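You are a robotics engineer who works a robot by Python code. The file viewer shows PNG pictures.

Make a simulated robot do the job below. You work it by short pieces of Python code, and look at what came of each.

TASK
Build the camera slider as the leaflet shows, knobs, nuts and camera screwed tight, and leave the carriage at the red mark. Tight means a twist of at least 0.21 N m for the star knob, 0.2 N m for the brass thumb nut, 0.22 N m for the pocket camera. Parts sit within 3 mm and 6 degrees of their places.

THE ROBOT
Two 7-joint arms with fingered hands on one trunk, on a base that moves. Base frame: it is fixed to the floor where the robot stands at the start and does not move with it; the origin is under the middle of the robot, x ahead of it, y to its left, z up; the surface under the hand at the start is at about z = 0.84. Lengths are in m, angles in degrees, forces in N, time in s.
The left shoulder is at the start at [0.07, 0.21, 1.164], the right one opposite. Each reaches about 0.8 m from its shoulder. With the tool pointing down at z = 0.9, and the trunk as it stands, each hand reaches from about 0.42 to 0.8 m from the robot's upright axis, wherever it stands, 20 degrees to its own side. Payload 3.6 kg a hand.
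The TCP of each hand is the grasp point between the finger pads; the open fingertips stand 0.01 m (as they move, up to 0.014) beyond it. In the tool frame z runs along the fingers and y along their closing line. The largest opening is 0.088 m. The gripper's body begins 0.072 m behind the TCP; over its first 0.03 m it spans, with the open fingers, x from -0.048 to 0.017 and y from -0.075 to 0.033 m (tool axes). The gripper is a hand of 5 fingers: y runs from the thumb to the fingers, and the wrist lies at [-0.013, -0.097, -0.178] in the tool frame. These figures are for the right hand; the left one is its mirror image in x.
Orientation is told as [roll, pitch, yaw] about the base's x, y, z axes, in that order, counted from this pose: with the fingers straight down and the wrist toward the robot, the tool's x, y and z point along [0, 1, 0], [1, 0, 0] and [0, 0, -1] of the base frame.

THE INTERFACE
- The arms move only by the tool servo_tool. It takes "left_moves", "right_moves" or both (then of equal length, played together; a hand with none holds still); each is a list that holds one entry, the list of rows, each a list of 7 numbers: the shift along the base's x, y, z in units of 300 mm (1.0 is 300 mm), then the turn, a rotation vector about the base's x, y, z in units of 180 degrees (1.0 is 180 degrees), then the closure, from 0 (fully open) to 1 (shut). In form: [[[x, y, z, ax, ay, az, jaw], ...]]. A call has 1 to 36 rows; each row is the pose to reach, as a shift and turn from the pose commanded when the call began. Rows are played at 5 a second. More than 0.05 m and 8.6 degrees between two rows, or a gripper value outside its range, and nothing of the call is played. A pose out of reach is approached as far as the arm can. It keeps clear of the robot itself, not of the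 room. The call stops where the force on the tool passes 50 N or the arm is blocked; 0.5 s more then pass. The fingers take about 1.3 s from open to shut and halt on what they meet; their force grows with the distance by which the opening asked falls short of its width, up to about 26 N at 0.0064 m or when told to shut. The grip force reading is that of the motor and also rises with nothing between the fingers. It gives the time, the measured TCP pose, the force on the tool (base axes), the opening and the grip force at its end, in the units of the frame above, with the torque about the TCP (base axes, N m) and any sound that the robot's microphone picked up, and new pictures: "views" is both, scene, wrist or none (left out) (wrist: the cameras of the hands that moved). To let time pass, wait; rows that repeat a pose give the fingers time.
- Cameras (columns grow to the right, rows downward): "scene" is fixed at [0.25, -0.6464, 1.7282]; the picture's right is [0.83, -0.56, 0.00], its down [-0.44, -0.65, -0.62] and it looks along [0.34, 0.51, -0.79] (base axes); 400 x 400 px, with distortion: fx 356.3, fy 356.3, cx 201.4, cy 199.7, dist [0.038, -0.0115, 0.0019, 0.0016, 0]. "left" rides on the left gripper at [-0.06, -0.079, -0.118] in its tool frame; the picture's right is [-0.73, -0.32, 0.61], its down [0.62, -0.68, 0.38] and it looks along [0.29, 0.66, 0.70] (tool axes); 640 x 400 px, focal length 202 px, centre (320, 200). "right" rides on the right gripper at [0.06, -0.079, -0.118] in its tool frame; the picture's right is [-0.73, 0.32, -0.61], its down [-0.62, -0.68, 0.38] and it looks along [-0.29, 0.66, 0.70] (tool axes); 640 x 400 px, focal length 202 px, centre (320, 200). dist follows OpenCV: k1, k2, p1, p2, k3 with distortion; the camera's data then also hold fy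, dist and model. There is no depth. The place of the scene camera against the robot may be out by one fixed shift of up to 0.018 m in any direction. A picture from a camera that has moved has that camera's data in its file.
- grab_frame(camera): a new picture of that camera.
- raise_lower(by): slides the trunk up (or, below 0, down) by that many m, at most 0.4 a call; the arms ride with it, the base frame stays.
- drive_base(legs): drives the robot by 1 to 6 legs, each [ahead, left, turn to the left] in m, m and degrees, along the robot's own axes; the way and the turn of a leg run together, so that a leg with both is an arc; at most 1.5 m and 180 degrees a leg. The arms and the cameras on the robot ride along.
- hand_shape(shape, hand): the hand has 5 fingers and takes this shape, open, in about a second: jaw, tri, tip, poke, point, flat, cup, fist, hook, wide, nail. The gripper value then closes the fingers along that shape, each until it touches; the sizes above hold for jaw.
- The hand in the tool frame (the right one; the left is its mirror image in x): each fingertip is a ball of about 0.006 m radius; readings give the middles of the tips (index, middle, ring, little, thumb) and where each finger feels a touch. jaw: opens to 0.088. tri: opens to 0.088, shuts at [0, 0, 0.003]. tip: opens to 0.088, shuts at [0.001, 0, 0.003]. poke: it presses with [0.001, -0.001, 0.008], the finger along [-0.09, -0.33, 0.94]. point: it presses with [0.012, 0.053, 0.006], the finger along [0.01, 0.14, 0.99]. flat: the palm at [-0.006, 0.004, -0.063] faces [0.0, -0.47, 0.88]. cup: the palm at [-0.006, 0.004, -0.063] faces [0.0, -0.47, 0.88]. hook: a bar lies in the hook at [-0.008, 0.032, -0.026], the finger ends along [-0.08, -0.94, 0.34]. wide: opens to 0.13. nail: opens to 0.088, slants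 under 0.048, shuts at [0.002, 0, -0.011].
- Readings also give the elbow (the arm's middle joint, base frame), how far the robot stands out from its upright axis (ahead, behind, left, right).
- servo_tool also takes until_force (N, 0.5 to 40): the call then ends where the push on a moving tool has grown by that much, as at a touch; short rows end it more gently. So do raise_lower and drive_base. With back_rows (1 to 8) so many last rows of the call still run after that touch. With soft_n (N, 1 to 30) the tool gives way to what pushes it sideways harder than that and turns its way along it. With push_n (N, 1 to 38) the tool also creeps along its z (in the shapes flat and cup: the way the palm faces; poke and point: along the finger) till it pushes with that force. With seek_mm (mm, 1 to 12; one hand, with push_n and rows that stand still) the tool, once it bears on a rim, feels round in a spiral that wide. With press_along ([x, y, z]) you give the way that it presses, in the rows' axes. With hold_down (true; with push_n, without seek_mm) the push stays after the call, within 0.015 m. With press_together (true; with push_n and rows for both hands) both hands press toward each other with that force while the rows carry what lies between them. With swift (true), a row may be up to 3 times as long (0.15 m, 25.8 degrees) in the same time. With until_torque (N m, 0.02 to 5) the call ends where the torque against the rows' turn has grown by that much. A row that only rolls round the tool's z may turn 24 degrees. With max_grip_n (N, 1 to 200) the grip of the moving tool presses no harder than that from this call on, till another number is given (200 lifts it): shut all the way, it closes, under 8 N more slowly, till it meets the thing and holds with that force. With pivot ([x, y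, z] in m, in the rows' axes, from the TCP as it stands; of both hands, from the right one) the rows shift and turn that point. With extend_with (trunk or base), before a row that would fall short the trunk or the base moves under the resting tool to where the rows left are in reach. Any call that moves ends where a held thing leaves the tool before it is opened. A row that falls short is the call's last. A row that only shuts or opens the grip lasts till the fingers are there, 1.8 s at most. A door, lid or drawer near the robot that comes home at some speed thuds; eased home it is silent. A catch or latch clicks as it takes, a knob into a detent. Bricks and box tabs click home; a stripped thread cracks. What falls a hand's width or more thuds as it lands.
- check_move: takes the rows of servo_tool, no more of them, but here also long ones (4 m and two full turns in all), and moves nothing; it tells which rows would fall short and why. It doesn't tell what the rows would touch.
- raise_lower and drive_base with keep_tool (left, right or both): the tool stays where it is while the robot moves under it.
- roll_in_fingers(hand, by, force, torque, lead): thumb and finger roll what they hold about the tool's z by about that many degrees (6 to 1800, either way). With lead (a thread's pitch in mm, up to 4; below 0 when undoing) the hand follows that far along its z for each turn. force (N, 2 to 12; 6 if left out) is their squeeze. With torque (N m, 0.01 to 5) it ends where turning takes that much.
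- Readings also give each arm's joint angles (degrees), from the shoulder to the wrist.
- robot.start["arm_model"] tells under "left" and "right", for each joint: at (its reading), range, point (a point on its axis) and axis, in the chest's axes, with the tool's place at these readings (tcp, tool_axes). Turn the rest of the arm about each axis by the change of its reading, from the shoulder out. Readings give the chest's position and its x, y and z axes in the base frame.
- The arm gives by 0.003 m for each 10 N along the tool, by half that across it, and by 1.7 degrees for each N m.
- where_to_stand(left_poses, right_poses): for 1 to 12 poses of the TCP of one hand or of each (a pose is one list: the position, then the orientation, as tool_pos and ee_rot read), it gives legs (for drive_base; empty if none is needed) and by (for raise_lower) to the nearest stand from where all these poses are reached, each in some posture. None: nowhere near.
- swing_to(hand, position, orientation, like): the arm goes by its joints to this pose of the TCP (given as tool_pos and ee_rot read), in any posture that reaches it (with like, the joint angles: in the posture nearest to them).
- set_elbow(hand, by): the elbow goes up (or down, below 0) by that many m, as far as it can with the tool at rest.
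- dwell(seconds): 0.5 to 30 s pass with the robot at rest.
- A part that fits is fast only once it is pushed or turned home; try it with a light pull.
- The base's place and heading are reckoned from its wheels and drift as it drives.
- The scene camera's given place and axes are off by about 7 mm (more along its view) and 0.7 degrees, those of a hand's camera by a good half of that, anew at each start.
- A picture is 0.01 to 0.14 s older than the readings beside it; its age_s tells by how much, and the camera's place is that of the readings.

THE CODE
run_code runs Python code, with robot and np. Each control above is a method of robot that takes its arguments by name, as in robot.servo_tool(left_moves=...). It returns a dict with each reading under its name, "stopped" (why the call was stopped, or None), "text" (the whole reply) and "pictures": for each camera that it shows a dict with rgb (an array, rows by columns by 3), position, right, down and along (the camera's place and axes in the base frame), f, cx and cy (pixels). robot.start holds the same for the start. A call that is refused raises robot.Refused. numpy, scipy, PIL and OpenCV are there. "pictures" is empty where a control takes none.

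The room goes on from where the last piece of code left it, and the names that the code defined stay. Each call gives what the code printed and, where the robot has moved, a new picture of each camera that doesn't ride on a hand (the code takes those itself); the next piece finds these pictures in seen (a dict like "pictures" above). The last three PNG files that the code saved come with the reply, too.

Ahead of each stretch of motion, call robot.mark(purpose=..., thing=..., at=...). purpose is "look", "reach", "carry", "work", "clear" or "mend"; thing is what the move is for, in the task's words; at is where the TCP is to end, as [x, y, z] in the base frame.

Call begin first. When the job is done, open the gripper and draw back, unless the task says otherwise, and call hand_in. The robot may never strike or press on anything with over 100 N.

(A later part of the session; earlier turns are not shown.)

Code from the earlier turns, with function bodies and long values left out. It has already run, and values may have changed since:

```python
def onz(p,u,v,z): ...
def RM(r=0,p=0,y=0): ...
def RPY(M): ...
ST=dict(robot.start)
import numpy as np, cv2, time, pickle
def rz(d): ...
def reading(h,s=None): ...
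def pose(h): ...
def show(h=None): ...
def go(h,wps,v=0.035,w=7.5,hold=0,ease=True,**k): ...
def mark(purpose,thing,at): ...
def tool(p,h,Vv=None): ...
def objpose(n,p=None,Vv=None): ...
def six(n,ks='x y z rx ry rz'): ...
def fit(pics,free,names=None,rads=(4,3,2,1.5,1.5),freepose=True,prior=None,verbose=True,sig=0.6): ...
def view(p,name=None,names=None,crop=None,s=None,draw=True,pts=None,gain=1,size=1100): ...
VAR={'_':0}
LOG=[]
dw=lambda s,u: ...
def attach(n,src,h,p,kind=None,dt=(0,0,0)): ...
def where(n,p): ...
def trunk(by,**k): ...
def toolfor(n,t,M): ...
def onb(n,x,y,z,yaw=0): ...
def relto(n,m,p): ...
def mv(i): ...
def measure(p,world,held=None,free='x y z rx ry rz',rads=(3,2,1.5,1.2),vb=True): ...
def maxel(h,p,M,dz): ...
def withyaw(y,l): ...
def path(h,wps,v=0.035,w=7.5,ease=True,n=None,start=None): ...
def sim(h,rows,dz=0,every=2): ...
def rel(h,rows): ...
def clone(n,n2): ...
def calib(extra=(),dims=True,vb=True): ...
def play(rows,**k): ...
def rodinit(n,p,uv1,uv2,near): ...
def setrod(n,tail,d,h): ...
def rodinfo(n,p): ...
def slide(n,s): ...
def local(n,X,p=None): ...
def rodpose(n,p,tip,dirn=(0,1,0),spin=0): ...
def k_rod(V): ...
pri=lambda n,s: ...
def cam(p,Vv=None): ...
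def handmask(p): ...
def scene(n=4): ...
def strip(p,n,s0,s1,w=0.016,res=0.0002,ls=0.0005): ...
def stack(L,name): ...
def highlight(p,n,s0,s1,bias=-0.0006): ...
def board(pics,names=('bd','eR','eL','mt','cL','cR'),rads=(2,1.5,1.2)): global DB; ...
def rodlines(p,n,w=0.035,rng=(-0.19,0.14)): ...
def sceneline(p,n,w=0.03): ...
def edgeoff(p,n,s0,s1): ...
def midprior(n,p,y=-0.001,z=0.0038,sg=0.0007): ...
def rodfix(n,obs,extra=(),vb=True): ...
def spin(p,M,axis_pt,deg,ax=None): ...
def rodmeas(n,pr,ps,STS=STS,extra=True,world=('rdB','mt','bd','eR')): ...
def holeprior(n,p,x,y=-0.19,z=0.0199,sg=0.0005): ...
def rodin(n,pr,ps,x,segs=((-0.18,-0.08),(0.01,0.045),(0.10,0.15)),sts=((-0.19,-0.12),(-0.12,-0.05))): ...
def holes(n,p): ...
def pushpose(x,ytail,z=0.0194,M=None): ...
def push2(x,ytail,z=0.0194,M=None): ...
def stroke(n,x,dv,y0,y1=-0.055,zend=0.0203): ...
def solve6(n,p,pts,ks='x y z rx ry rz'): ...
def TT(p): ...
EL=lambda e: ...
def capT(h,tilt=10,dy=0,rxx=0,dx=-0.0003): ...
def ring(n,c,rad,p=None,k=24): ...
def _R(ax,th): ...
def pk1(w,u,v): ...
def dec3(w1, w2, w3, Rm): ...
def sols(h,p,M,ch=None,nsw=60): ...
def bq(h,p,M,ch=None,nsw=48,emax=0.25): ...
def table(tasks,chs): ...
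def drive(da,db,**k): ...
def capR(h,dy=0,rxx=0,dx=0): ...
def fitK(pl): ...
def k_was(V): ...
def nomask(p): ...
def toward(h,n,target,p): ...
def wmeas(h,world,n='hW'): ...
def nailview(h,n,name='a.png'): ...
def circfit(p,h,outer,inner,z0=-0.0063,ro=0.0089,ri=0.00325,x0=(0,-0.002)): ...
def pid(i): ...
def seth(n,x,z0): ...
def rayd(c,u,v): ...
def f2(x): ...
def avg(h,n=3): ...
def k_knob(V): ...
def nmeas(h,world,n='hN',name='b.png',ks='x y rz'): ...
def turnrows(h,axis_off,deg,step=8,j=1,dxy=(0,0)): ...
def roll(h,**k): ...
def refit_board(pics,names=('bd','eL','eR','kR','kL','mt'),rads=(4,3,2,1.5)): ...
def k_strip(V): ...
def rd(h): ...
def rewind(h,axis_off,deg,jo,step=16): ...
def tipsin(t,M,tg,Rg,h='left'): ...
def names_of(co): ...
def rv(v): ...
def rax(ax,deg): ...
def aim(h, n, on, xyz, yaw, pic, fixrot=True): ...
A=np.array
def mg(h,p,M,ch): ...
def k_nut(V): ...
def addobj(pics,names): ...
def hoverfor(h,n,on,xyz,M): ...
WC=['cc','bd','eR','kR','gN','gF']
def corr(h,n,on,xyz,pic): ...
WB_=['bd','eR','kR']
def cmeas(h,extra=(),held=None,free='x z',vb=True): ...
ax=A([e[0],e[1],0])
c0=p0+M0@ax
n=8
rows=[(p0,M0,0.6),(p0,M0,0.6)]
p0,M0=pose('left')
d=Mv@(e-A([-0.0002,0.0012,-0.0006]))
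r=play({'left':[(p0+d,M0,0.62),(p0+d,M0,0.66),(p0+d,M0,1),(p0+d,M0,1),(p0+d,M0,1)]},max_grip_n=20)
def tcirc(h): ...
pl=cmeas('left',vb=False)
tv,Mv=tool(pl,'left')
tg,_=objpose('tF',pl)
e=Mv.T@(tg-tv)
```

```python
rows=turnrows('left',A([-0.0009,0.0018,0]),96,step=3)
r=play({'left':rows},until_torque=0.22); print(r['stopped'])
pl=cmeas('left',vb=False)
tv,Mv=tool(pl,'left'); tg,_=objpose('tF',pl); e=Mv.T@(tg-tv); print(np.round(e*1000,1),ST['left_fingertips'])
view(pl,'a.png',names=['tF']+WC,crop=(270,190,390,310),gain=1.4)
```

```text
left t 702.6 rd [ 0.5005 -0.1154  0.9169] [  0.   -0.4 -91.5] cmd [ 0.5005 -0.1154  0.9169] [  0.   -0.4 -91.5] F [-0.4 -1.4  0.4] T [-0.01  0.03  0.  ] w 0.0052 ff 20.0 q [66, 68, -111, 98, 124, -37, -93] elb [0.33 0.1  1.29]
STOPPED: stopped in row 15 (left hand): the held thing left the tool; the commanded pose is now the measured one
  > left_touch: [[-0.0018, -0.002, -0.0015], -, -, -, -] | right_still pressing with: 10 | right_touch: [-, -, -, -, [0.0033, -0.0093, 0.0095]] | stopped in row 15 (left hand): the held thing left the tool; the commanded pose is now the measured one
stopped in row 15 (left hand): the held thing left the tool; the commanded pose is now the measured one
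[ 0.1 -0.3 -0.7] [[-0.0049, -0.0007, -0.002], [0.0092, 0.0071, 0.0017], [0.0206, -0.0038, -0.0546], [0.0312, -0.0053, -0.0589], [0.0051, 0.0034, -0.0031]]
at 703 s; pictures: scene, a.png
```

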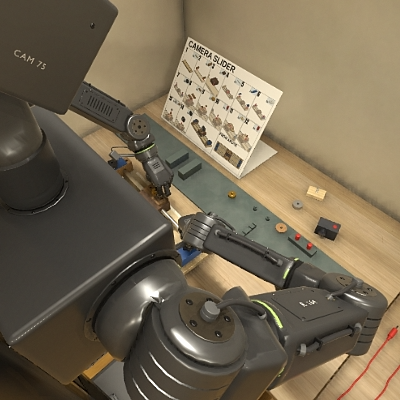

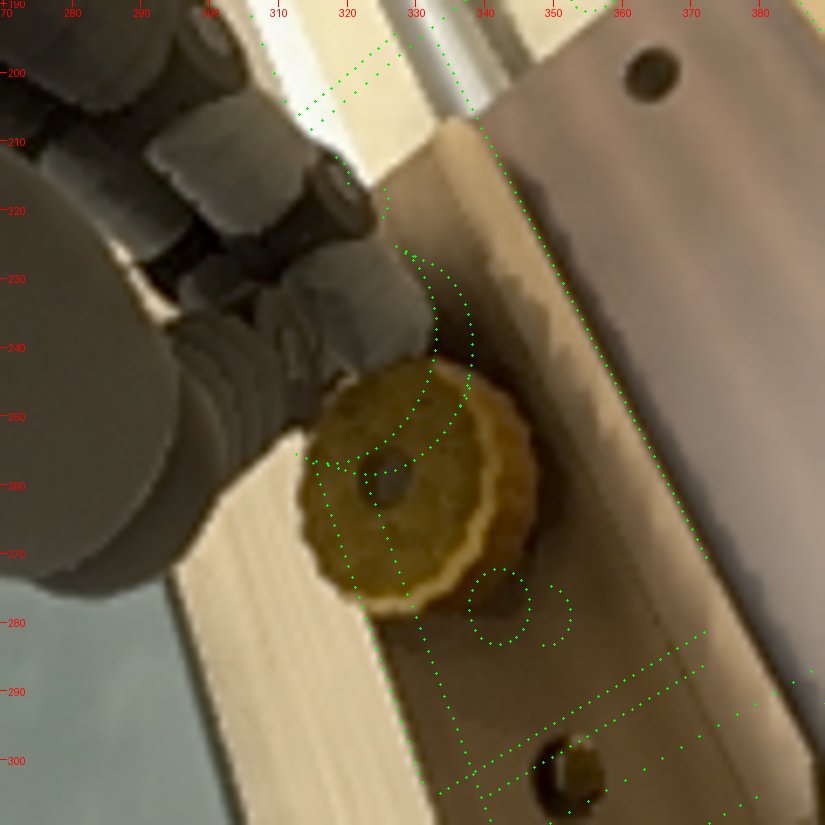

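```python
VAR['cc.y']=0.011
fit([pl],['cc.y'],names=WC,rads=(6,4,3,2,1.5,1.2),verbose=2)
tv,Mv=tool(pl,'left'); tg,_=objpose('tF',pl); e=Mv.T@(tg-tv); print(np.round(e*1000,1),ST['left_fingertips'])
view(pl,'a.png',names=['tF']+WC,crop=(260,120,480,340),gain=1.4)
print(LOG[-1] if len(str(LOG[-1]))<1500 else str(LOG[-1])[:1500])
```

```text
462/bd:80,0.29 462/cc:193,0.62 462/eR:157,0.26 462/gF:107,0.20 462/gN:240,0.39 462/kR:58,0.15
  cc y 11.72(0.38)
  l129 x -0.20(0.06) y 1.03(0.40) z -0.28(0.11) rx -0.01(0.05) ry -0.05(0.06) rz -0.04(0.03)
[  0.3 -15.4  -0.9] [[-0.0049, -0.0007, -0.002], [0.0092, 0.0071, 0.0017], [0.0206, -0.0038, -0.0546], [0.0312, -0.0053, -0.0589], [0.0051, 0.0034, -0.0031]]
(702.6, {'left': ((array([ 0.50048973, -0.11535707,  0.9169    ]), array([[ 0.99965732, -0.02617631, -0.00018275],
       [-0.02617695, -0.99963296, -0.00697887],
       [ 0.        ,  0.00698126, -0.99997563]])), (array([ 0.50048973, -0.11535707,  0.9169    ]), array([[ 0.99965732, -0.02617631, -0.00018275],
       [-0.02617695, -0.99963296, -0.00697887],
       [ 0.        ,  0.00698126, -0.99997563]])))}, {'until_torque': 0.22}, "t: 702.6\nleft_tool_pos: [0.5119, -0.0419, 0.9169]\nleft_ee_rot: [0.0, -0.4, -83.2]\nleft_ft_force: [-0.2, -1.4, 0.4]\nleft_ft_torque: [-0.01, 0.03, 0.0]\nleft_grip_width: 0.0052\nleft_finger_force: 20.0\nleft_shape: tri\nleft_fingertips: [[-0.0049, -0.0007, -0.002], [0.0092, 0.0071, 0.0017], [0.0206, -0.0038, -0.0546], [0.0312, -0.0053, -0.0589], [0.0051, 0.0034, -0.0031]]\nleft_touch: [[-0.0018, -0.002, -0.0015], -, -, -, -]\nleft_joint angles: [65.7, 67.5, -110.8, 97.9, 123.9, -37.0, -92.8]\nleft_elbow: [0.3141, 0.1445, 1.293]\nright_tool_pos: [0.4891, -0.2324, 0.9323]\nright_ee_rot: [0.3, 0.2, 73.3]\nright_ft_force: [-0.5, -1.8, 9.8]\nright_still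 pressing with: 10\nright_ft_torque: [-0.11, 0.05, 0.0]\nright_grip_width: 0.0023\nright_finger_force: 0.0\nright_shape: tri\nright_fingertips: [[0.0075, 0.0078, 0.0035], [-0.0062, 0.0082, 0.0033], [-0.0211, -0.0057, -0.0467], [-0.0306, -0.0072, -0.0522], [0.0002, -0.0071, 0.0025]]\nright_touch: [-, -, -, -, [0.0033, -0.0093, 0.0095]]\nright_joint angles: [55.7, 19.9, -105.8, 111.4, 22.6, -50.9, 47.4]\
at 703 s; pictures: a.png
```

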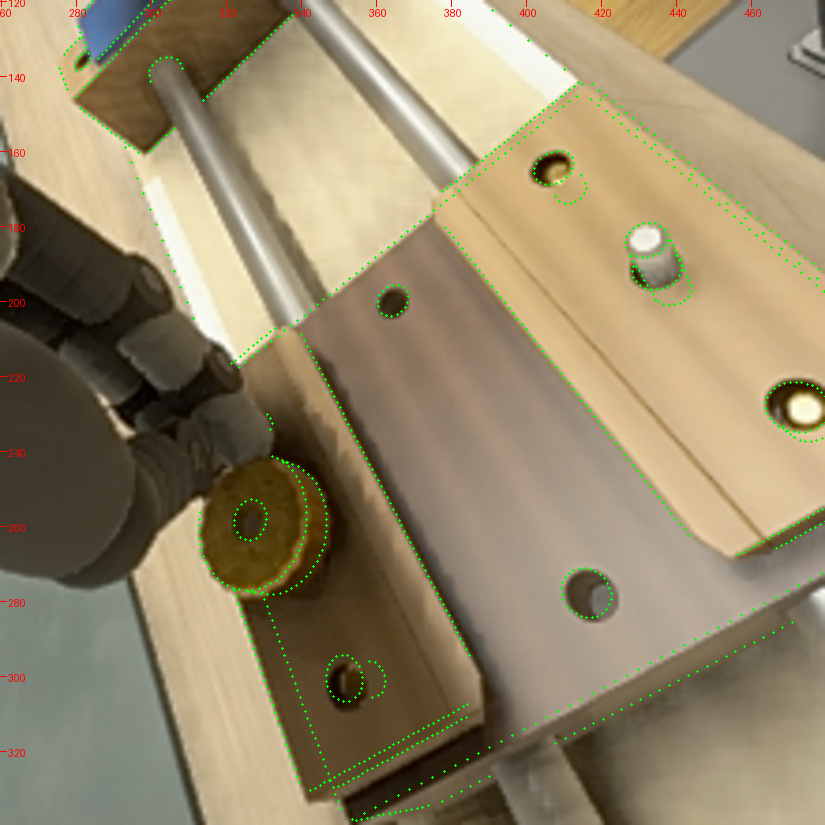

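```python
p0,M0=pose('left')
M1=RM(0,0,-82)
# pitch so that the thumb side is lower
ax_=M1[:,0]; Mp=rax(ax_,2.5)@M1
if (Mp@A([0,-0.018,0]))[2]>0: Mp=rax(ax_,-2.5)@M1
print(Mp@A([0,-0.018,0]),RPY(Mp))
NC=tg-(tv-p0); p1=NC-Mp@A([0,0.0012,-0.0008])
mark('mend','brass thumb nut',p1)
rows=[(p0+[0,0,0.004],M0,0.95),(p0+[0,0,0.012],M0,0.85),(p0+[0,0.003,0.016],rz(3)@M0,0.65),(p1+[0,-0.003,0.016],rz(-3)@Mp,0.55),(p1+[0,0,0.013],Mp,0.55),(p1+[0,0,0.007],Mp,0.55),(p1+[0,0,0.002],Mp,0.58),(p1+[0,0,0.001],Mp,0.58)]
r=play({'left':rows})
pl=cmeas('left',vb=False)
tv,Mv=tool(pl,'left'); tg,_=objpose('tF',pl); e=Mv.T@(tg-tv); print(np.round(e*1000,1),ST['left_fingertips'],VAR['cc.y'])
view(pl,'a.png',names=['tF']+WC,crop=(270,190,390,310),gain=1.4)
```

```text
[-0.00250273  0.01780786 -0.00078515] [ -0.   -2.5 -82. ]
left t 704.8 rd [ 0.5017 -0.0988  0.9175] [  0.   -2.5 -82. ] cmd [ 0.501  -0.0988  0.9178] [ -0.   -2.5 -82. ] F [ 0.1 -0.4  0.5] T [-0.03 -0.02 -0.01] w 0.0356 ff 0.1 q [62, 71, -108, 98, 130, -33, -94] elb [0.31 0.11 1.3 ]
  > left_touch: [-, -, -, -, [-0.0031, -0.0273, 0.0107]] | right_still pressing with: 10 | right_touch: [[0.0038, 0.0096, 0.0101], -, -, -, [0.0026, -0.0098, 0.0099]]
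[-0.6 -1.   0.2] [[-0.0068, 0.0248, 0.0024], [0.0068, 0.024, 0.0039], [0.0204, -0.0061, -0.0454], [0.0299, -0.0064, -0.0526], [-0.0002, -0.0249, 0.0034]] 0.013774934137333465
at 705 s; pictures: scene, a.png
```

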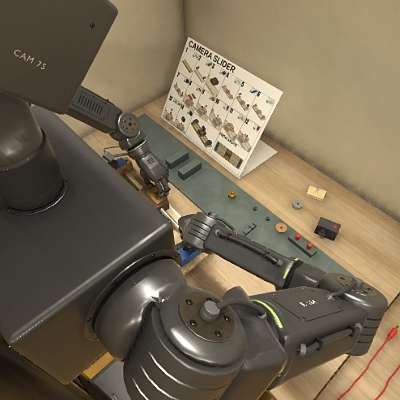

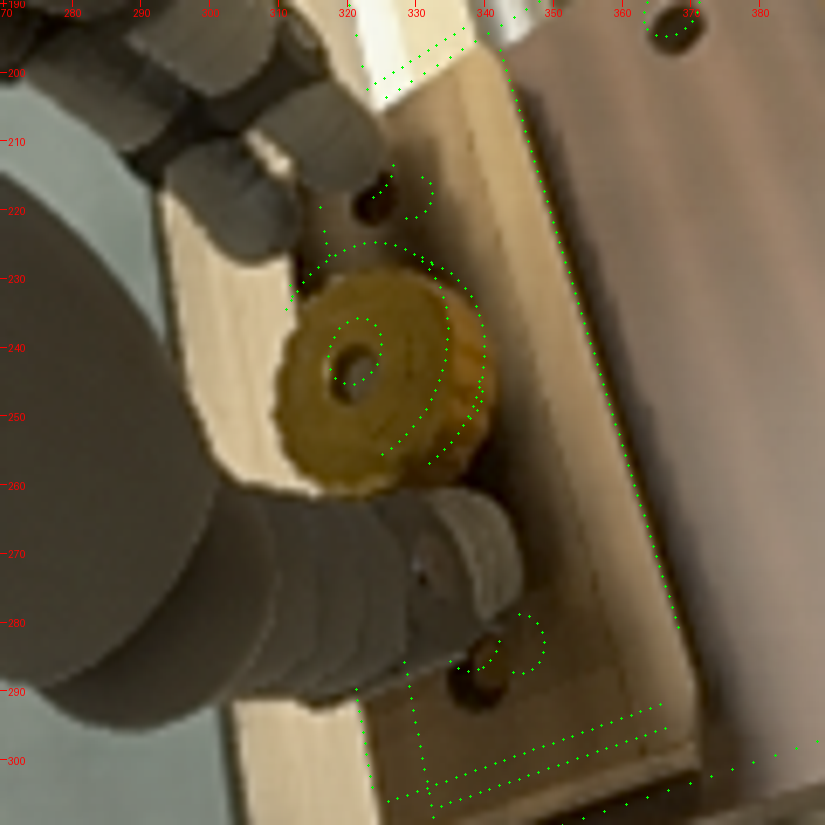

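```python
VAR['cc.y']=0.016
fit([pl],['cc.y'],names=WC,rads=(3,2,1.5,1.2),verbose=2)
tv,Mv=tool(pl,'left'); tg,_=objpose('tF',pl); e=Mv.T@(tg-tv); print(np.round(e*1000,1))
view(pl,'a.png',names=['tF']+WC,crop=(260,120,480,340),gain=1.4)
pr_=avg('right'); measure(pr_,['bd','eR','kR','cc','mt','gN'],vb=True)
view(pr_,'b.png',names=['cc','gF','tF'],crop=(290,70,370,150),gain=1.3)
```

```text
465/bd:94,0.18 465/cc:207,0.73 465/eR:157,0.29 465/gF:88,0.28 465/gN:250,0.43 465/kR:59,0.13
  cc y 16.17(0.41)
  l130 x -0.15(0.06) y 1.03(0.42) z -0.36(0.13) rx -0.07(0.06) ry -0.01(0.06) rz 0.05(0.03)
[-0.3 -3.1  0.2]
468/bd:150,0.57 468/cc:249,0.32 468/eR:107,0.14 468/gN:117,0.21 468/kR:151,0.21 468/mt:75,0.23
  r117 x -0.47(0.07) y 0.31(0.07) z -0.43(0.16) rx -0.02(0.03) ry -0.15(0.04) rz -0.11(0.02)
at 705 s; pictures: a.png, b.png
```

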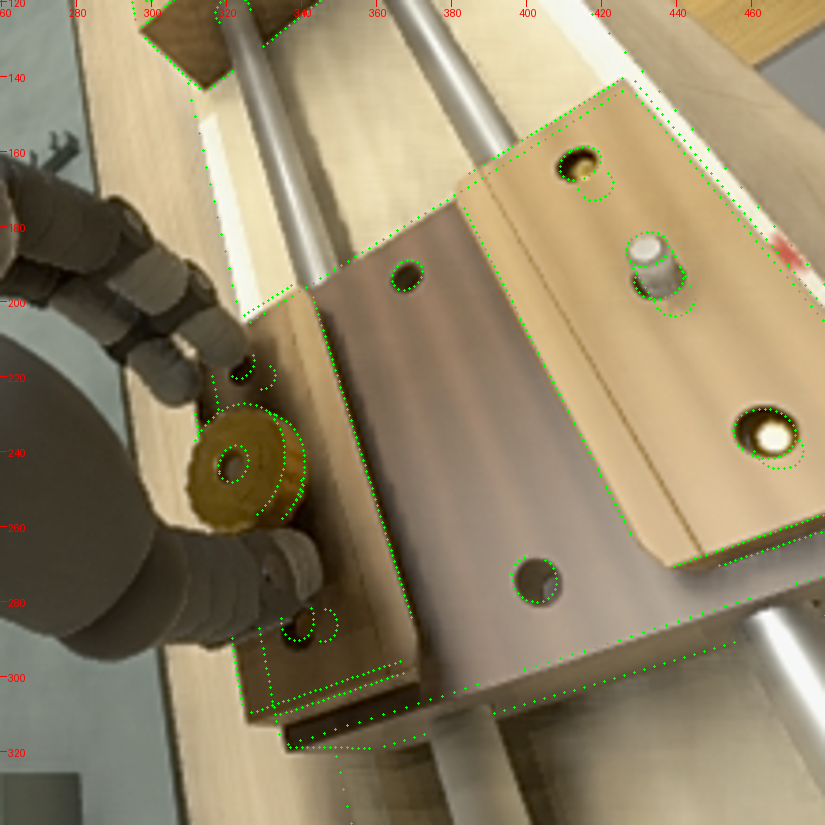

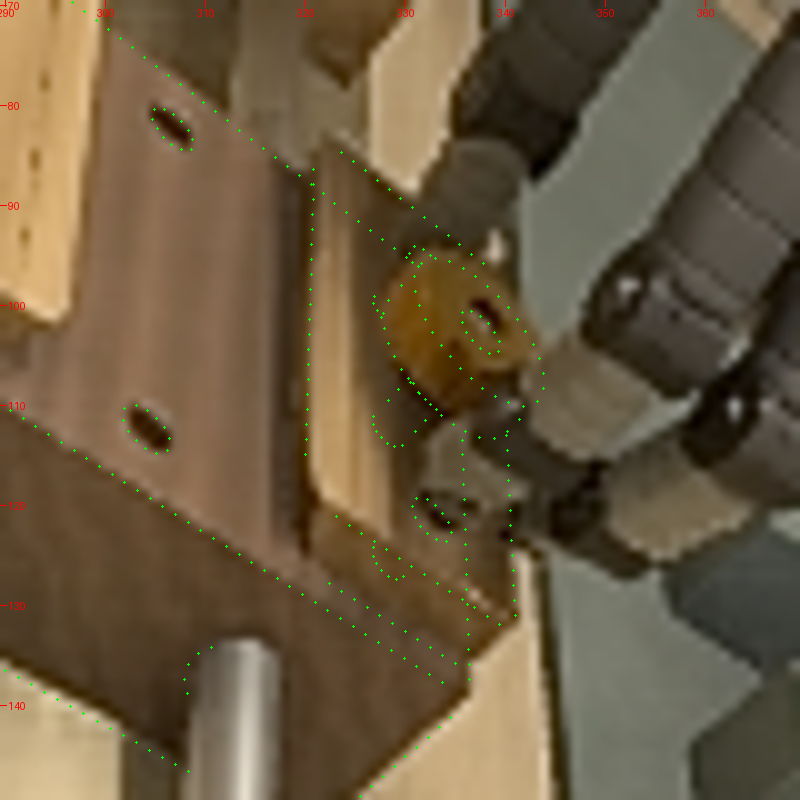

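```python
fit([pl,pr_],['cc.x','cc.y','cc.rz'],names=WC,rads=(3,2,1.5,1.2),verbose=2)
tv,Mv=tool(pl,'left'); tg,_=objpose('tF',pl); e=Mv.T@(tg-tv); print(np.round(e*1000,1))
view(pl,'a.png',names=['tF']+WC,crop=(260,120,480,340),gain=1.4)
view(pr_,'b.png',names=['cc','gF','tF'],crop=(290,70,370,150),gain=1.3)
```

```text
465/bd:92,0.17 465/cc:252,0.38 465/eR:158,0.24 465/gF:124,0.38 465/gN:259,0.16 465/kR:61,0.14 468/bd:144,0.58 468/cc:248,0.25 468/eR:106,0.19 468/gF:70,0.28 468/gN:119,0.18 468/kR:151,0.19
  cc x -0.15(0.09) y 17.31(0.23) rz 1.29(0.06)
  l130 x -0.12(0.09) y 1.53(0.24) z -0.08(0.12) rx -0.07(0.04) ry -0.03(0.07) rz 0.04(0.03)
  r117 x -0.50(0.08) y 0.28(0.07) z -0.15(0.24) rx -0.03(0.05) ry -0.08(0.07) rz -0.11(0.03)
[ 0.1 -4.4  0.4]
at 705 s; pictures: a.png, b.png
```

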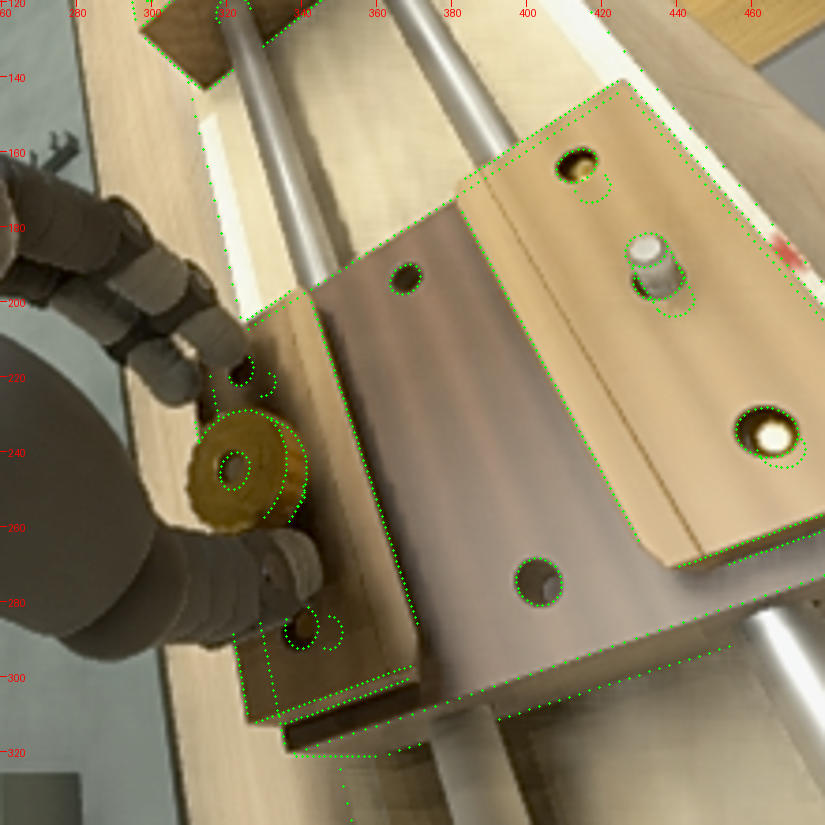

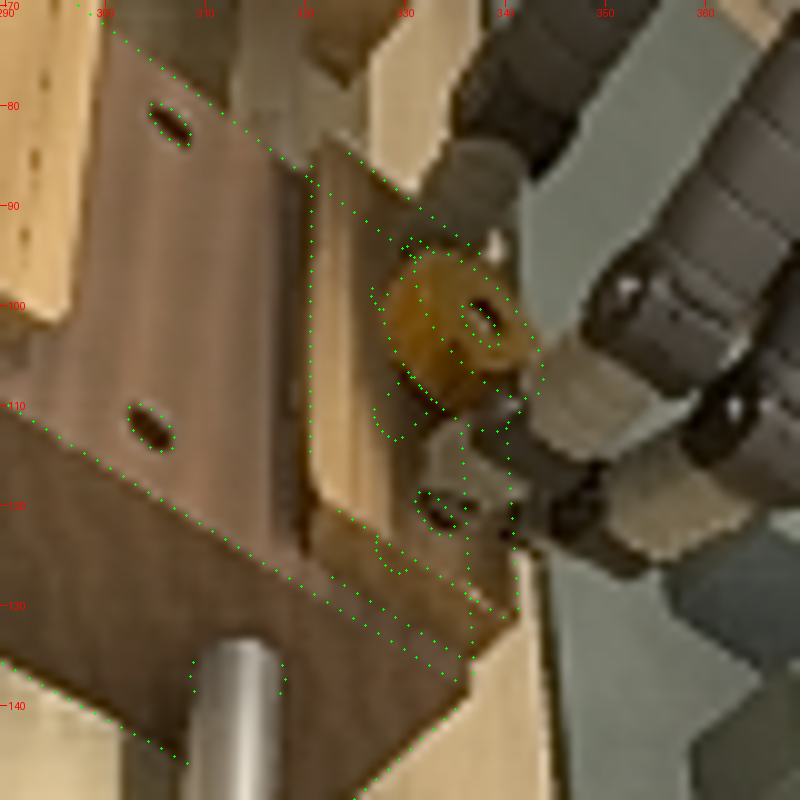

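```python
def cmeas(h,extra=(),held=None,free='x z',vb=False,rads=(4,3,2,1.5,1.2)):
    p=avg(h)
    fit([p],['cc.y','cc.rz'],names=WB_+['cc','gN','gF']+list(extra),rads=rads,verbose=2 if vb else False)
    if held: fit([p],six(held,free),names=[held],rads=(2,1.5,1.2),freepose=False); relto(held,'cc',p)
    return p
def brief(h):
    T=[None if t is None else np.round(A(t)*1000,1).tolist() for t in ST.get(h+'_touch',[])]
    print('yaw',round(RPY(reading(h)[1])[2],1) if True else '', 'Tz',ST[h+'_ft_torque'][2],'F',ST[h+'_ft_force'],'ff',ST[h+'_finger_force'],'touch',[T[i] for i in (0,1,4)] if T else None,'tips',np.round(A(ST[h+'_fingertips'])[[0,1,4]]*1000,1).tolist())
p0,M0=pose('left'); d=Mv@A([0.0003,-0.0050,0]); d[2]=0.0002
mark('work','brass thumb nut',p0+d)
r=play({'left':[(p0+d*0.6,M0,0.6),(p0+d,M0,0.66),(p0+d,M0,1),(p0+d,M0,1),(p0+d,M0,1)]},max_grip_n=20,quiet=True); brief('left')
pl=cmeas('left')
tv,Mv=tool(pl,'left'); tg,_=objpose('tF',pl); e=Mv.T@(tg-tv); print(np.round(e*1000,1))
view(pl,'a.png',names=['tF'],crop=(280,200,370,290),gain=1.8)
```

```text
yaw -82.0 Tz 0.01 F [0.3, 0.8, -1.2] ff 14.1 touch [[-6.3, 10.9, 3.4], [6.4, 10.7, 2.3], [0.5, -10.9, 2.7]] tips [[-6.5, 13.9, 2.9], [7.8, 14.5, 3.8], [0.7, -15.4, 1.9]]
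[0.2 0.4 0.6]
at 707 s; pictures: scene, a.png
```

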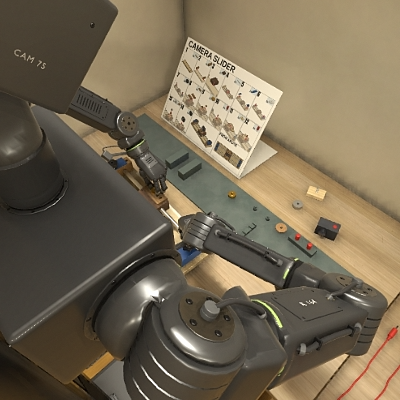

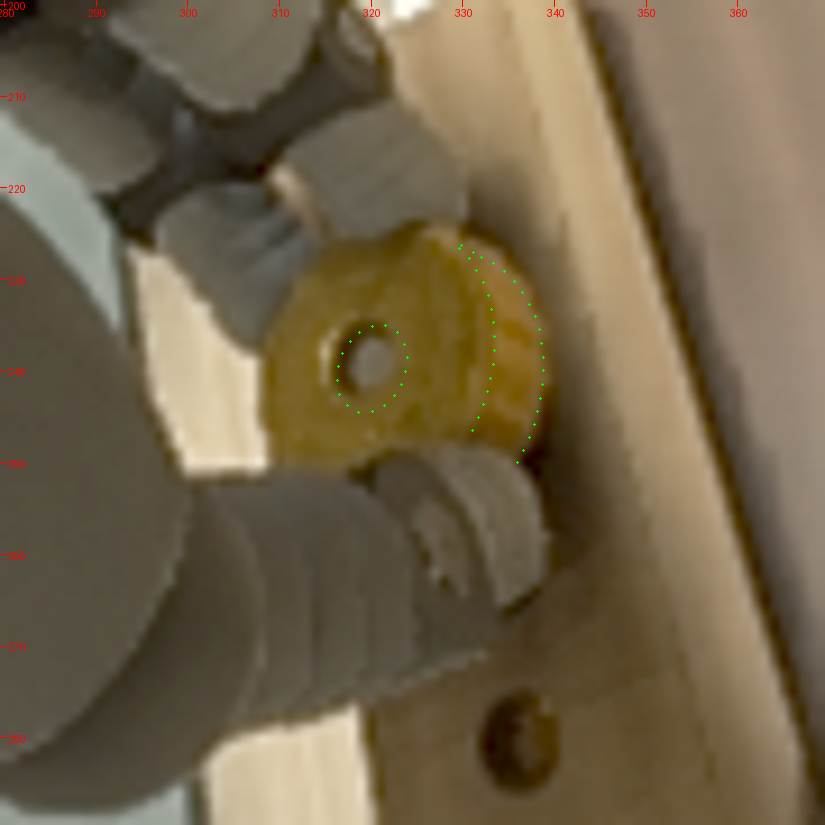

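```python
p0,M0=pose('left')
r=play({'left':[(p0,M0,1),(p0+[0,0,-0.0007],M0,1),(p0+[0,0,-0.0014],M0,1),(p0+[0,0,-0.0014],M0,1)]},max_grip_n=1,quiet=True); brief('left')
p0,M0=pose('left')
r=play({'left':[(p0,M0,1)]*3},max_grip_n=20,quiet=True); brief('left')
pl=cmeas('left')
tv,Mv=tool(pl,'left'); tg,_=objpose('tF',pl); e=Mv.T@(tg-tv); print(np.round(e*1000,1))
view(pl,'a.png',names=['tF'],crop=(280,200,370,290),gain=1.8)
```

```text
yaw -81.9 Tz 0.03 F [-0.1, 0.4, 2.4] ff 1.5 touch [[-5.1, 10.8, 2.9], [5.4, 10.7, 3.3], [-0.9, -13.0, 4.0]] tips [[-6.9, 15.6, 3.6], [6.6, 13.6, 3.3], [1.2, -16.4, 1.5]]
yaw -81.9 Tz -0.06 F [0.4, 0.5, 1.5] ff 20.0 touch [[-5.6, 10.3, 3.4], [7.5, 10.1, 3.0], [0.7, -11.0, 2.5]] tips [[-6.9, 14.1, 2.3], [9.4, 13.5, 2.6], [-0.2, -15.1, 2.3]]
[ 0.3  0.7 -0.4]
at 710 s; pictures: scene, a.png
```

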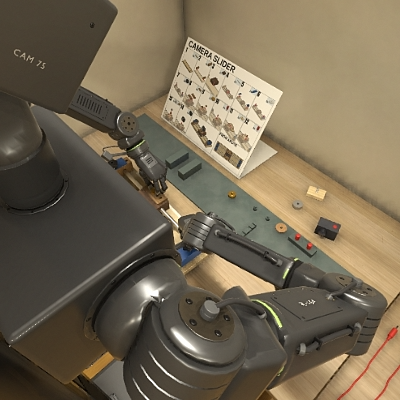

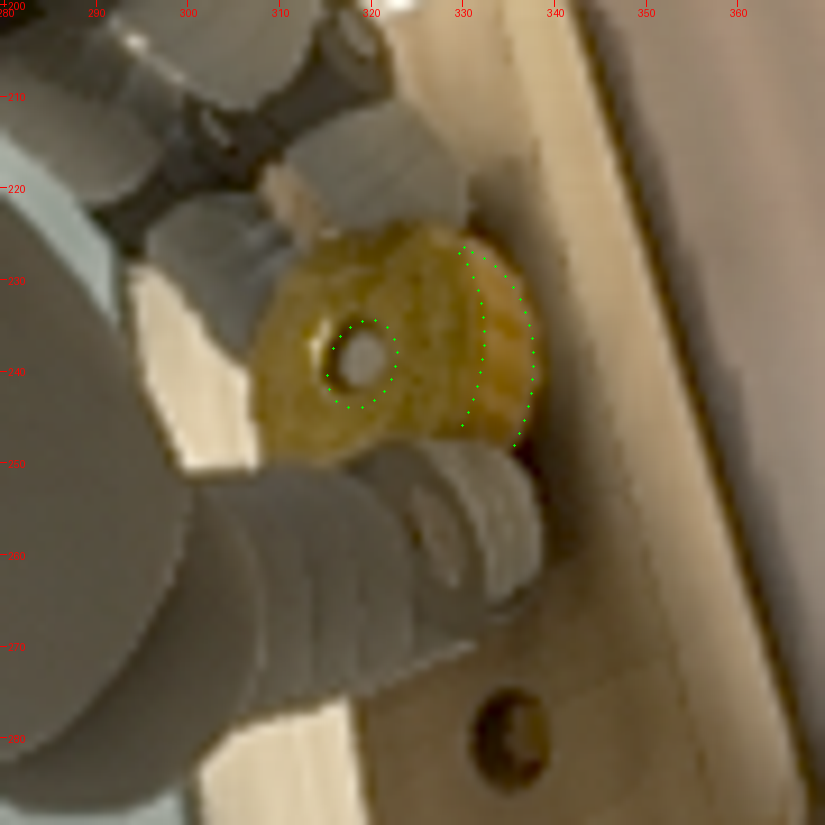

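```python
def tighten(h,ax,target=0.24,step=8,nmax=6,lim=0.004):
    for i in range(nmax):
        rows=turnrows(h,ax,step,step=step)
        r=play({h:rows},quiet=True); brief(h)
        if r['stopped']: print(r['stopped']); return False
        if ST[h+'_ft_torque'][2]>=target: return True
        T=ST[h+'_touch']
        if T[4] is None or abs(T[4][0]-ax[0])>lim or T[4][2]<0.0008: print('slipping'); return False
    return False
ok=tighten('left',A([0.0003,0.0007,0]),nmax=4)
pl=cmeas('left')
tv,Mv=tool(pl,'left'); tg,_=objpose('tF',pl); e=Mv.T@(tg-tv); print(ok,np.round(e*1000,1))
view(pl,'a.png',names=['tF'],crop=(280,200,370,290),gain=1.8)
```

```text
yaw -89.9 Tz 0.06 F [0.6, -0.6, 2.6] ff 19.6 touch [[-5.7, 10.7, 2.8], [5.6, 10.1, 3.0], [-0.9, -12.6, 3.0]] tips [[-6.8, 14.4, 2.8], [8.0, 12.1, 3.0], [-3.5, -15.2, 1.0]]
yaw -97.7 Tz 0.17 F [1.1, -2.9, 1.7] ff 19.8 touch [[-5.4, 12.0, 3.3], [5.5, 10.5, 3.0], [-2.6, -11.6, 1.4]] tips [[-6.4, 15.4, 2.9], [8.0, 12.1, 3.0], [-4.4, -13.9, 1.5]]
yaw -105.6 Tz 0.13 F [0.6, -1.3, 2.2] ff 19.8 touch [[-6.2, 11.5, 2.9], [6.0, 10.2, 3.1], [-2.1, -11.7, 2.0]] tips [[-6.4, 15.4, 2.9], [8.7, 12.6, 2.1], [-2.8, -13.6, 2.2]]
yaw -113.3 Tz 0.21 F [0.3, 0.6, 1.9] ff 19.6 touch [[-6.0, 11.6, 3.6], [6.6, 9.7, 3.0], [-1.7, -11.1, 2.6]] tips [[-6.4, 15.4, 2.9], [9.5, 12.8, 2.6], [-2.8, -13.6, 2.2]]
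False [-0.7  0.9 -0.5]
at 713 s; pictures: scene, a.png
```

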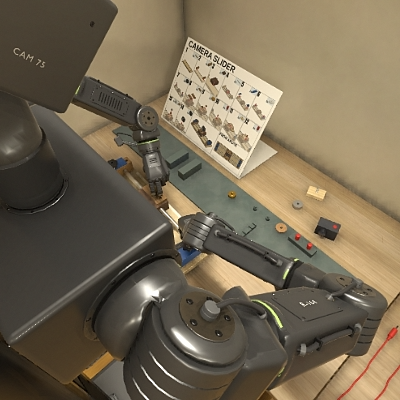

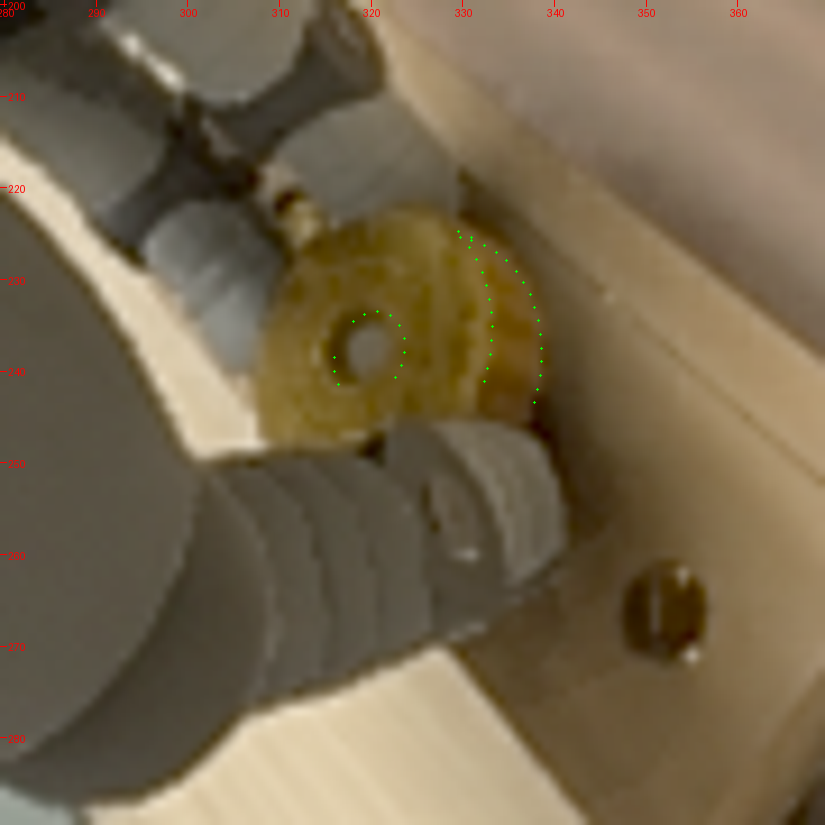

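```python
ok=tighten('left',A([-0.0005,0.0009,0]),target=0.255,step=7,nmax=3)
pl=cmeas('left')
tv,Mv=tool(pl,'left'); tg,_=objpose('tF',pl); e=Mv.T@(tg-tv); print(ok,np.round(e*1000,1))
view(pl,'a.png',names=['tF'],crop=(280,200,370,290),gain=1.8)
print([robot.grab_frame(camera='left').get('left_ft_torque') for i in range(2)])
```

```text
yaw -120.3 Tz 0.24 F [0.8, 1.7, 1.5] ff 19.6 touch [[-5.7, 12.3, 3.2], [6.6, 11.2, 2.9], [-0.4, -11.5, 3.4]] tips [[-6.4, 15.4, 2.9], [9.5, 12.8, 2.6], [-0.6, -15.1, 1.7]]
yaw -127.9 Tz 0.03 F [0.7, -1.8, 0.1] ff 19.9 touch [[-5.7, 12.3, 3.2], [6.6, 11.2, 2.9], [-0.4, -11.5, 3.4]] tips [[-5.2, 0.1, 0.2], [4.3, 7.6, 2.8], [3.3, 3.3, -3.2]]
stopped in row 1 (left hand): the held thing left the tool; the commanded pose is now the measured one
False [ 0.1  1.  -0.2]
[None, None]
at 715 s; pictures: scene, a.png
```

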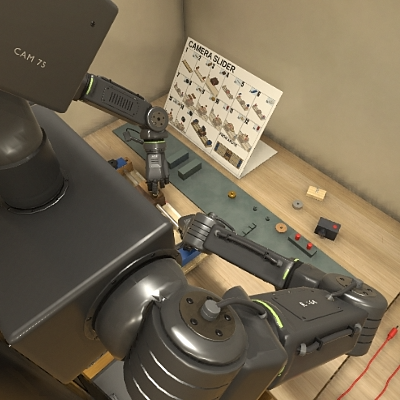

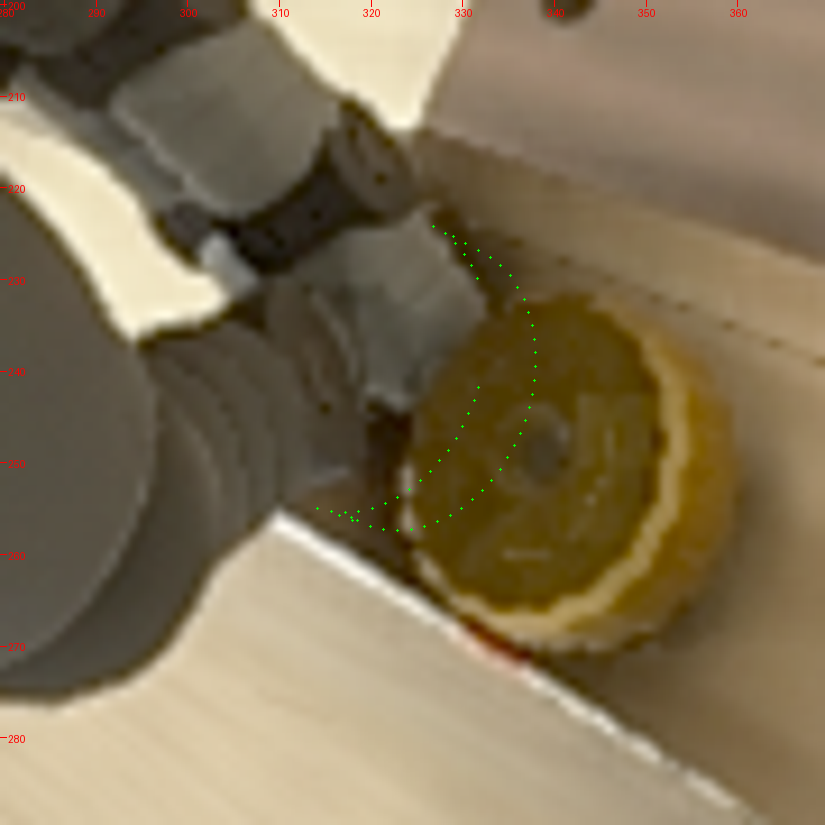

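```python
VAR['cc.y']=0.031
fit([pl],['cc.y','cc.rz'],names=WC,rads=(8,6,4,3,2,1.5,1.2),verbose=2)
pr_=avg('right')
fit([pl,pr_],['cc.y','cc.rz'],names=WC,rads=(3,2,1.5,1.2),verbose=2)
tv,Mv=tool(pl,'left'); tg,_=objpose('tF',pl); e=Mv.T@(tg-tv); print(np.round(e*1000,1))
view(pl,'a.png',names=['tF']+WC,crop=(260,120,480,340),gain=1.4)
x=robot.check_move(left_moves=[[[0,0,0,0,0,0,1]]]); print(x.keys())
```

```text
480/bd:84,0.15 480/cc:149,0.57 480/eR:40,0.20 480/gF:61,0.62 480/gN:136,0.55 480/kR:7,0.42
  cc y 33.16(0.58) rz -4.38(0.13)
  l139 x 0.21(0.10) y 0.73(0.61) z -0.52(0.16) rx 0.05(0.06) ry -0.04(0.08) rz -0.11(0.05)
480/bd:84,0.15 480/cc:155,0.54 480/eR:39,0.14 480/gF:65,0.63 480/gN:130,0.51 480/kR:7,0.42 483/bd:144,0.63 483/cc:195,0.49 483/eR:106,0.20 483/gF:55,0.40 483/gN:104,0.38 483/kR:149,0.17
  cc y 34.43(0.31) rz -3.93(0.12)
  l139 x 0.28(0.09) y 1.42(0.34) z -0.47(0.15) rx 0.01(0.05) ry -0.03(0.08) rz -0.09(0.05)
  r117 x 0.01(0.09) y -0.12(0.07) z -0.40(0.25) rx -0.05(0.05) ry -0.05(0.07) rz 0.02(0.03)
[-7.9 -9.9 -0.6]
dict_keys(['stopped', 'text', 'every row is in reach', 'left fingertips at the last pose, as now bent (base frame)', 'pictures'])
at 715 s; pictures: scene, a.png
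```

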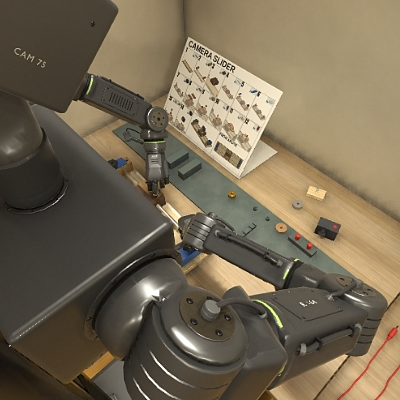

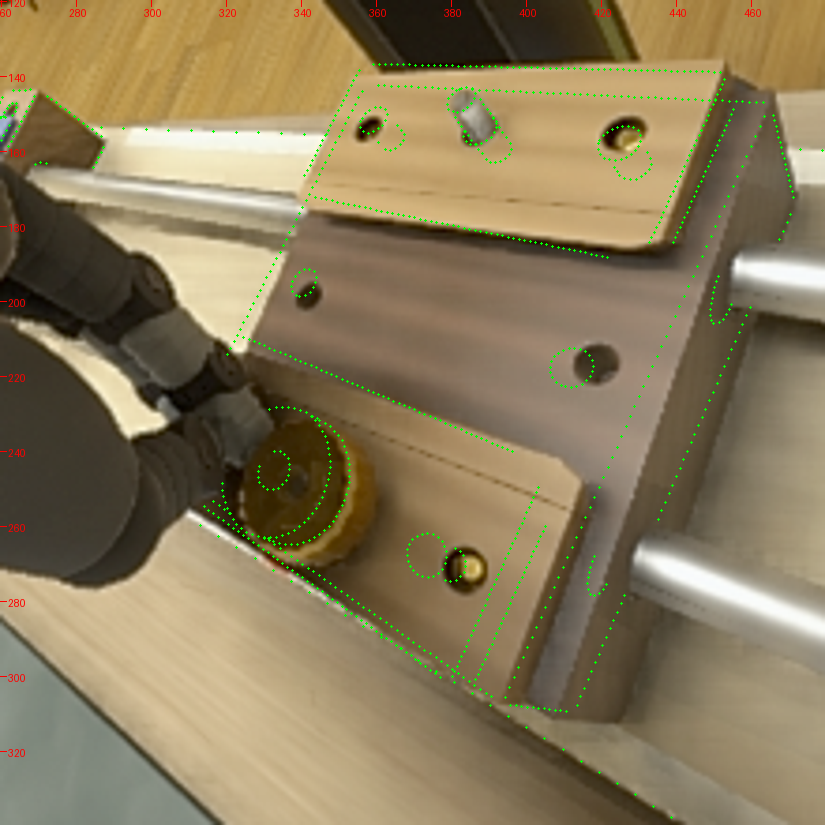

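```python
X=onz(cam(pl),338.3,248.3,0.8614+0.0558); tb,Rb=objpose('bd',pl); print(Rb.T@(X-tb))
VAR['cc.y']=(Rb.T@(X-tb))[1]-0.0005; VAR['cc.rz']=0.7
fit([pl,pr_],['cc.y','cc.rz'],names=WC,rads=(3,2,1.5,1.2),verbose=2)
tv,Mv=tool(pl,'left'); tg,_=objpose('tF',pl); e=Mv.T@(tg-tv); print(np.round(e*1000,1))
view(pl,'a.png',names=['tF']+WC,crop=(260,120,480,340),gain=1.4)
```

```text
[0.0403573  0.03739295 0.05578243]
480/bd:57,0.60 480/cc:249,0.26 480/eR:40,0.16 480/gF:158,0.43 480/gN:189,0.23 480/kR:6,0.49 483/bd:140,0.82 483/cc:232,0.22 483/eR:106,0.15 483/gF:66,0.31 483/gN:114,0.23 483/kR:150,0.20
  cc y 37.20(0.29) rz 0.63(0.08)
  l139 x -0.76(0.07) y 0.36(0.32) z -1.23(0.14) rx -0.06(0.05) ry -0.14(0.08) rz -0.02(0.05)
  r117 x 0.00(0.09) y -0.06(0.07) z -0.32(0.25) rx -0.11(0.05) ry -0.01(0.07) rz 0.17(0.03)
[-11.1 -16.3  -1.6]
at 715 s; pictures: a.png
```

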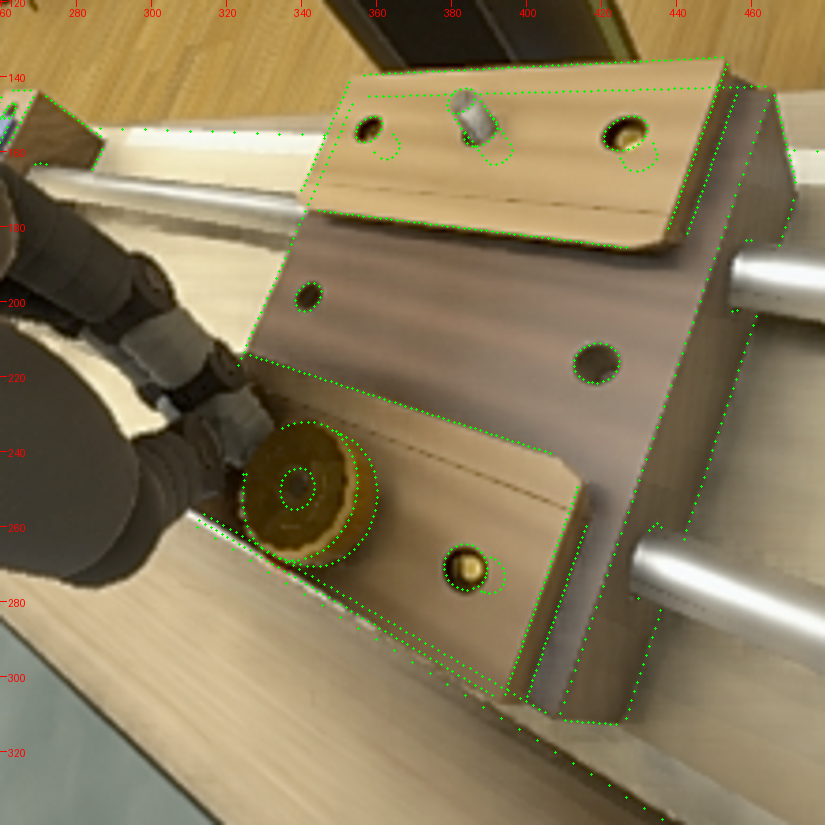

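```python
p0,M0=pose('left')
Mp=RM(0,-2.0,-68)
NC=tg-(tv-p0); p1=NC-Mp@A([0,0.0007,0.0003])
mark('mend','brass thumb nut',p1)
r=go('left',[(p0+[0,-0.002,0.016],M0,1),((p0+p1)/2+[0,0,0.022],RM(0,-2.2,-105),0.7),(p1+[0,0,0.02],RM(0,-2.0,-75),0.55),(p1+[0,0,0.008],Mp,0.58)],v=0.012,w=8,hold=1)
pl=cmeas('left',extra=['tF'])
tv,Mv=tool(pl,'left'); tg,_=objpose('tF',pl); e=Mv.T@(tg-tv); print(np.round(e*1000,1),VAR['cc.y'],VAR['cc.rz'])
view(pl,'a.png',names=['tF']+WC,crop=(270,190,390,310),gain=1.4)
```

```text
left t 718.2 rd [ 0.5025 -0.0726  0.9257] [ -0.2  -2.  -67.9] cmd [ 0.5026 -0.0727  0.9273] [  0.  -2. -68.] F [ 0.   0.  -0.1] T [-0.01  0.   -0.01] w 0.0373 ff 0.1 q [62, 76, -108, 100, 130, -25, -86] elb [0.28 0.11 1.31]
  > right_still pressing with: 10 | right_touch: [[0.0047, 0.0077, 0.0097], [-0.011, 0.007, 0.0096], -, -, [0.0029, -0.0112, 0.0094]]
[-0.2  0.7  7.8] 0.037609713880260555 0.8091822902816516
at 718 s; pictures: scene, a.png
```

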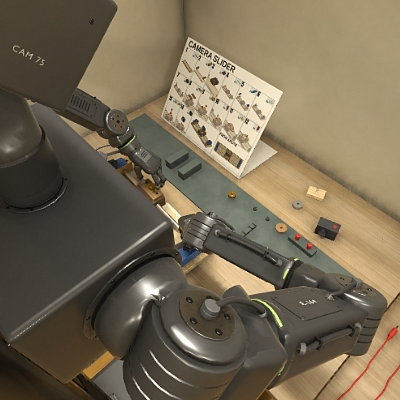

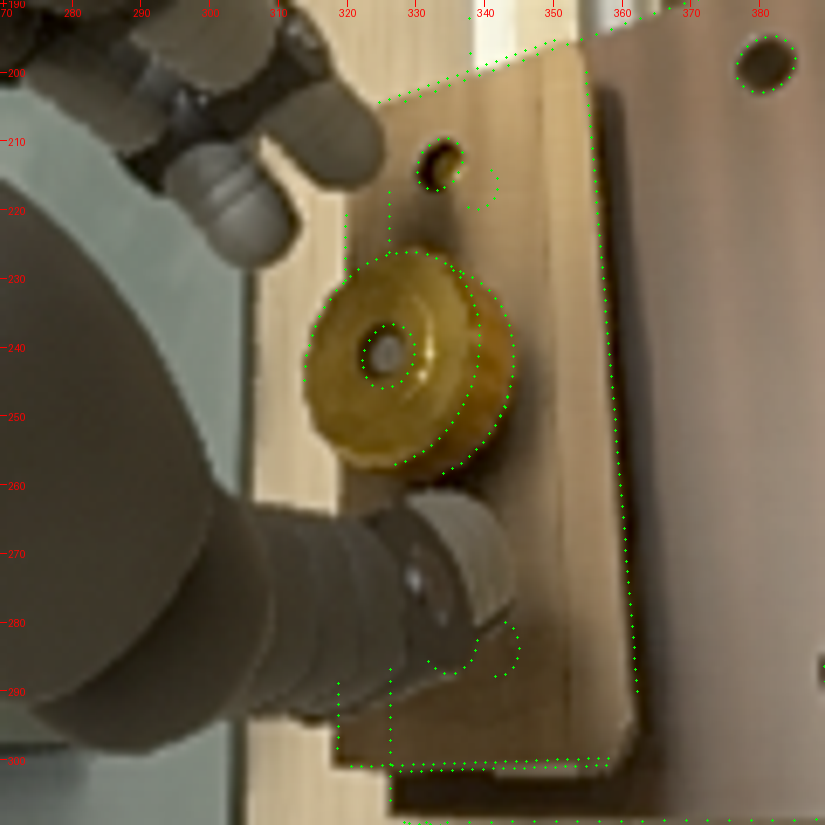

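```python
p0,M0=pose('left'); d=Mv@(e-A([0.0,0.0007,-0.0002]))
mark('work','brass thumb nut',p0+d)
rows=[(p0+d*0.45,M0,0.62),(p0+d*0.8,M0,0.66),(p0+d,M0,0.68),(p0+d,M0,0.68)]
r=play({'left':rows},quiet=True); brief('left')
pl=cmeas('left',extra=['tF']); tv,Mv=tool(pl,'left'); tg,_=objpose('tF',pl); e=Mv.T@(tg-tv); print(np.round(e*1000,1))
```

```text
yaw -68.1 Tz 0.01 F [0.7, -0.7, 1.3] ff 0.0 touch [None, None, [-2.9, -24.7, 10.4]] tips [[-8.2, 21.4, 4.8], [7.8, 19.3, 2.7], [-0.4, -21.0, 3.2]]
[-0.4  1.  -0.3]
at 720 s; pictures: scene
```

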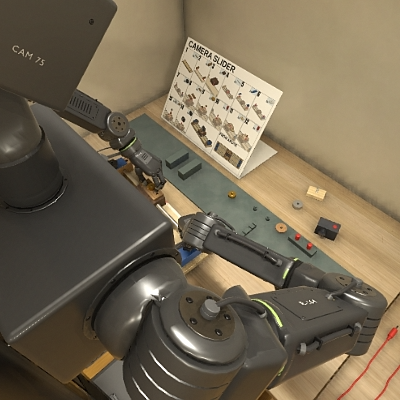

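```python
p0,M0=pose('left')
r=play({'left':[(p0,M0,1)]*4},max_grip_n=200,quiet=True); brief('left')
ok=tighten('left',A([-0.0003,0.0008,0]),target=0.24,step=8,nmax=4)
print(ok)
```

```text
yaw -68.1 Tz -0.01 F [-1.6, -1.1, 0.6] ff 18.3 touch [[-6.6, 11.0, 3.8], [6.2, 11.6, 3.1], [0.7, -10.6, 1.8]] tips [[-6.9, 14.3, 4.4], [7.7, 14.2, 3.1], [1.1, -15.0, 2.0]]
yaw -75.9 Tz 0.05 F [-0.5, -0.8, 0.0] ff 18.3 touch [[-6.3, 10.8, 4.2], [6.3, 12.2, 2.3], [-1.1, -10.8, 2.4]] tips [[-6.9, 14.3, 4.4], [7.9, 13.0, 2.2], [-0.6, -15.1, 2.6]]
yaw -83.9 Tz 0.13 F [0.1, -0.2, 1.1] ff 26.1 touch [[-8.5, 10.8, 3.9], [7.7, 9.4, 3.2], [-2.3, -11.0, 1.1]] tips [[-8.9, 14.3, 3.8], [9.0, 13.2, 2.9], [-1.2, -13.7, 1.9]]
yaw -92.1 Tz -0.14 F [-7.3, -0.1, 1.2] ff 25.9 touch [None, [6.7, 15.0, 3.9], [3.4, -5.4, 1.1]] tips [[-5.0, -0.9, -1.0], [5.8, 18.3, 4.5], [1.9, -8.3, 0.7]]
yaw -99.9 Tz -0.06 F [-8.9, -4.4, -0.3] ff 25.7 touch [None, [7.2, 5.2, 1.3], None] tips [[-6.4, -1.6, -0.1], [6.9, 7.3, 2.2], [-0.4, 3.8, -2.4]]
slipping
False
at 725 s; pictures: scene
```

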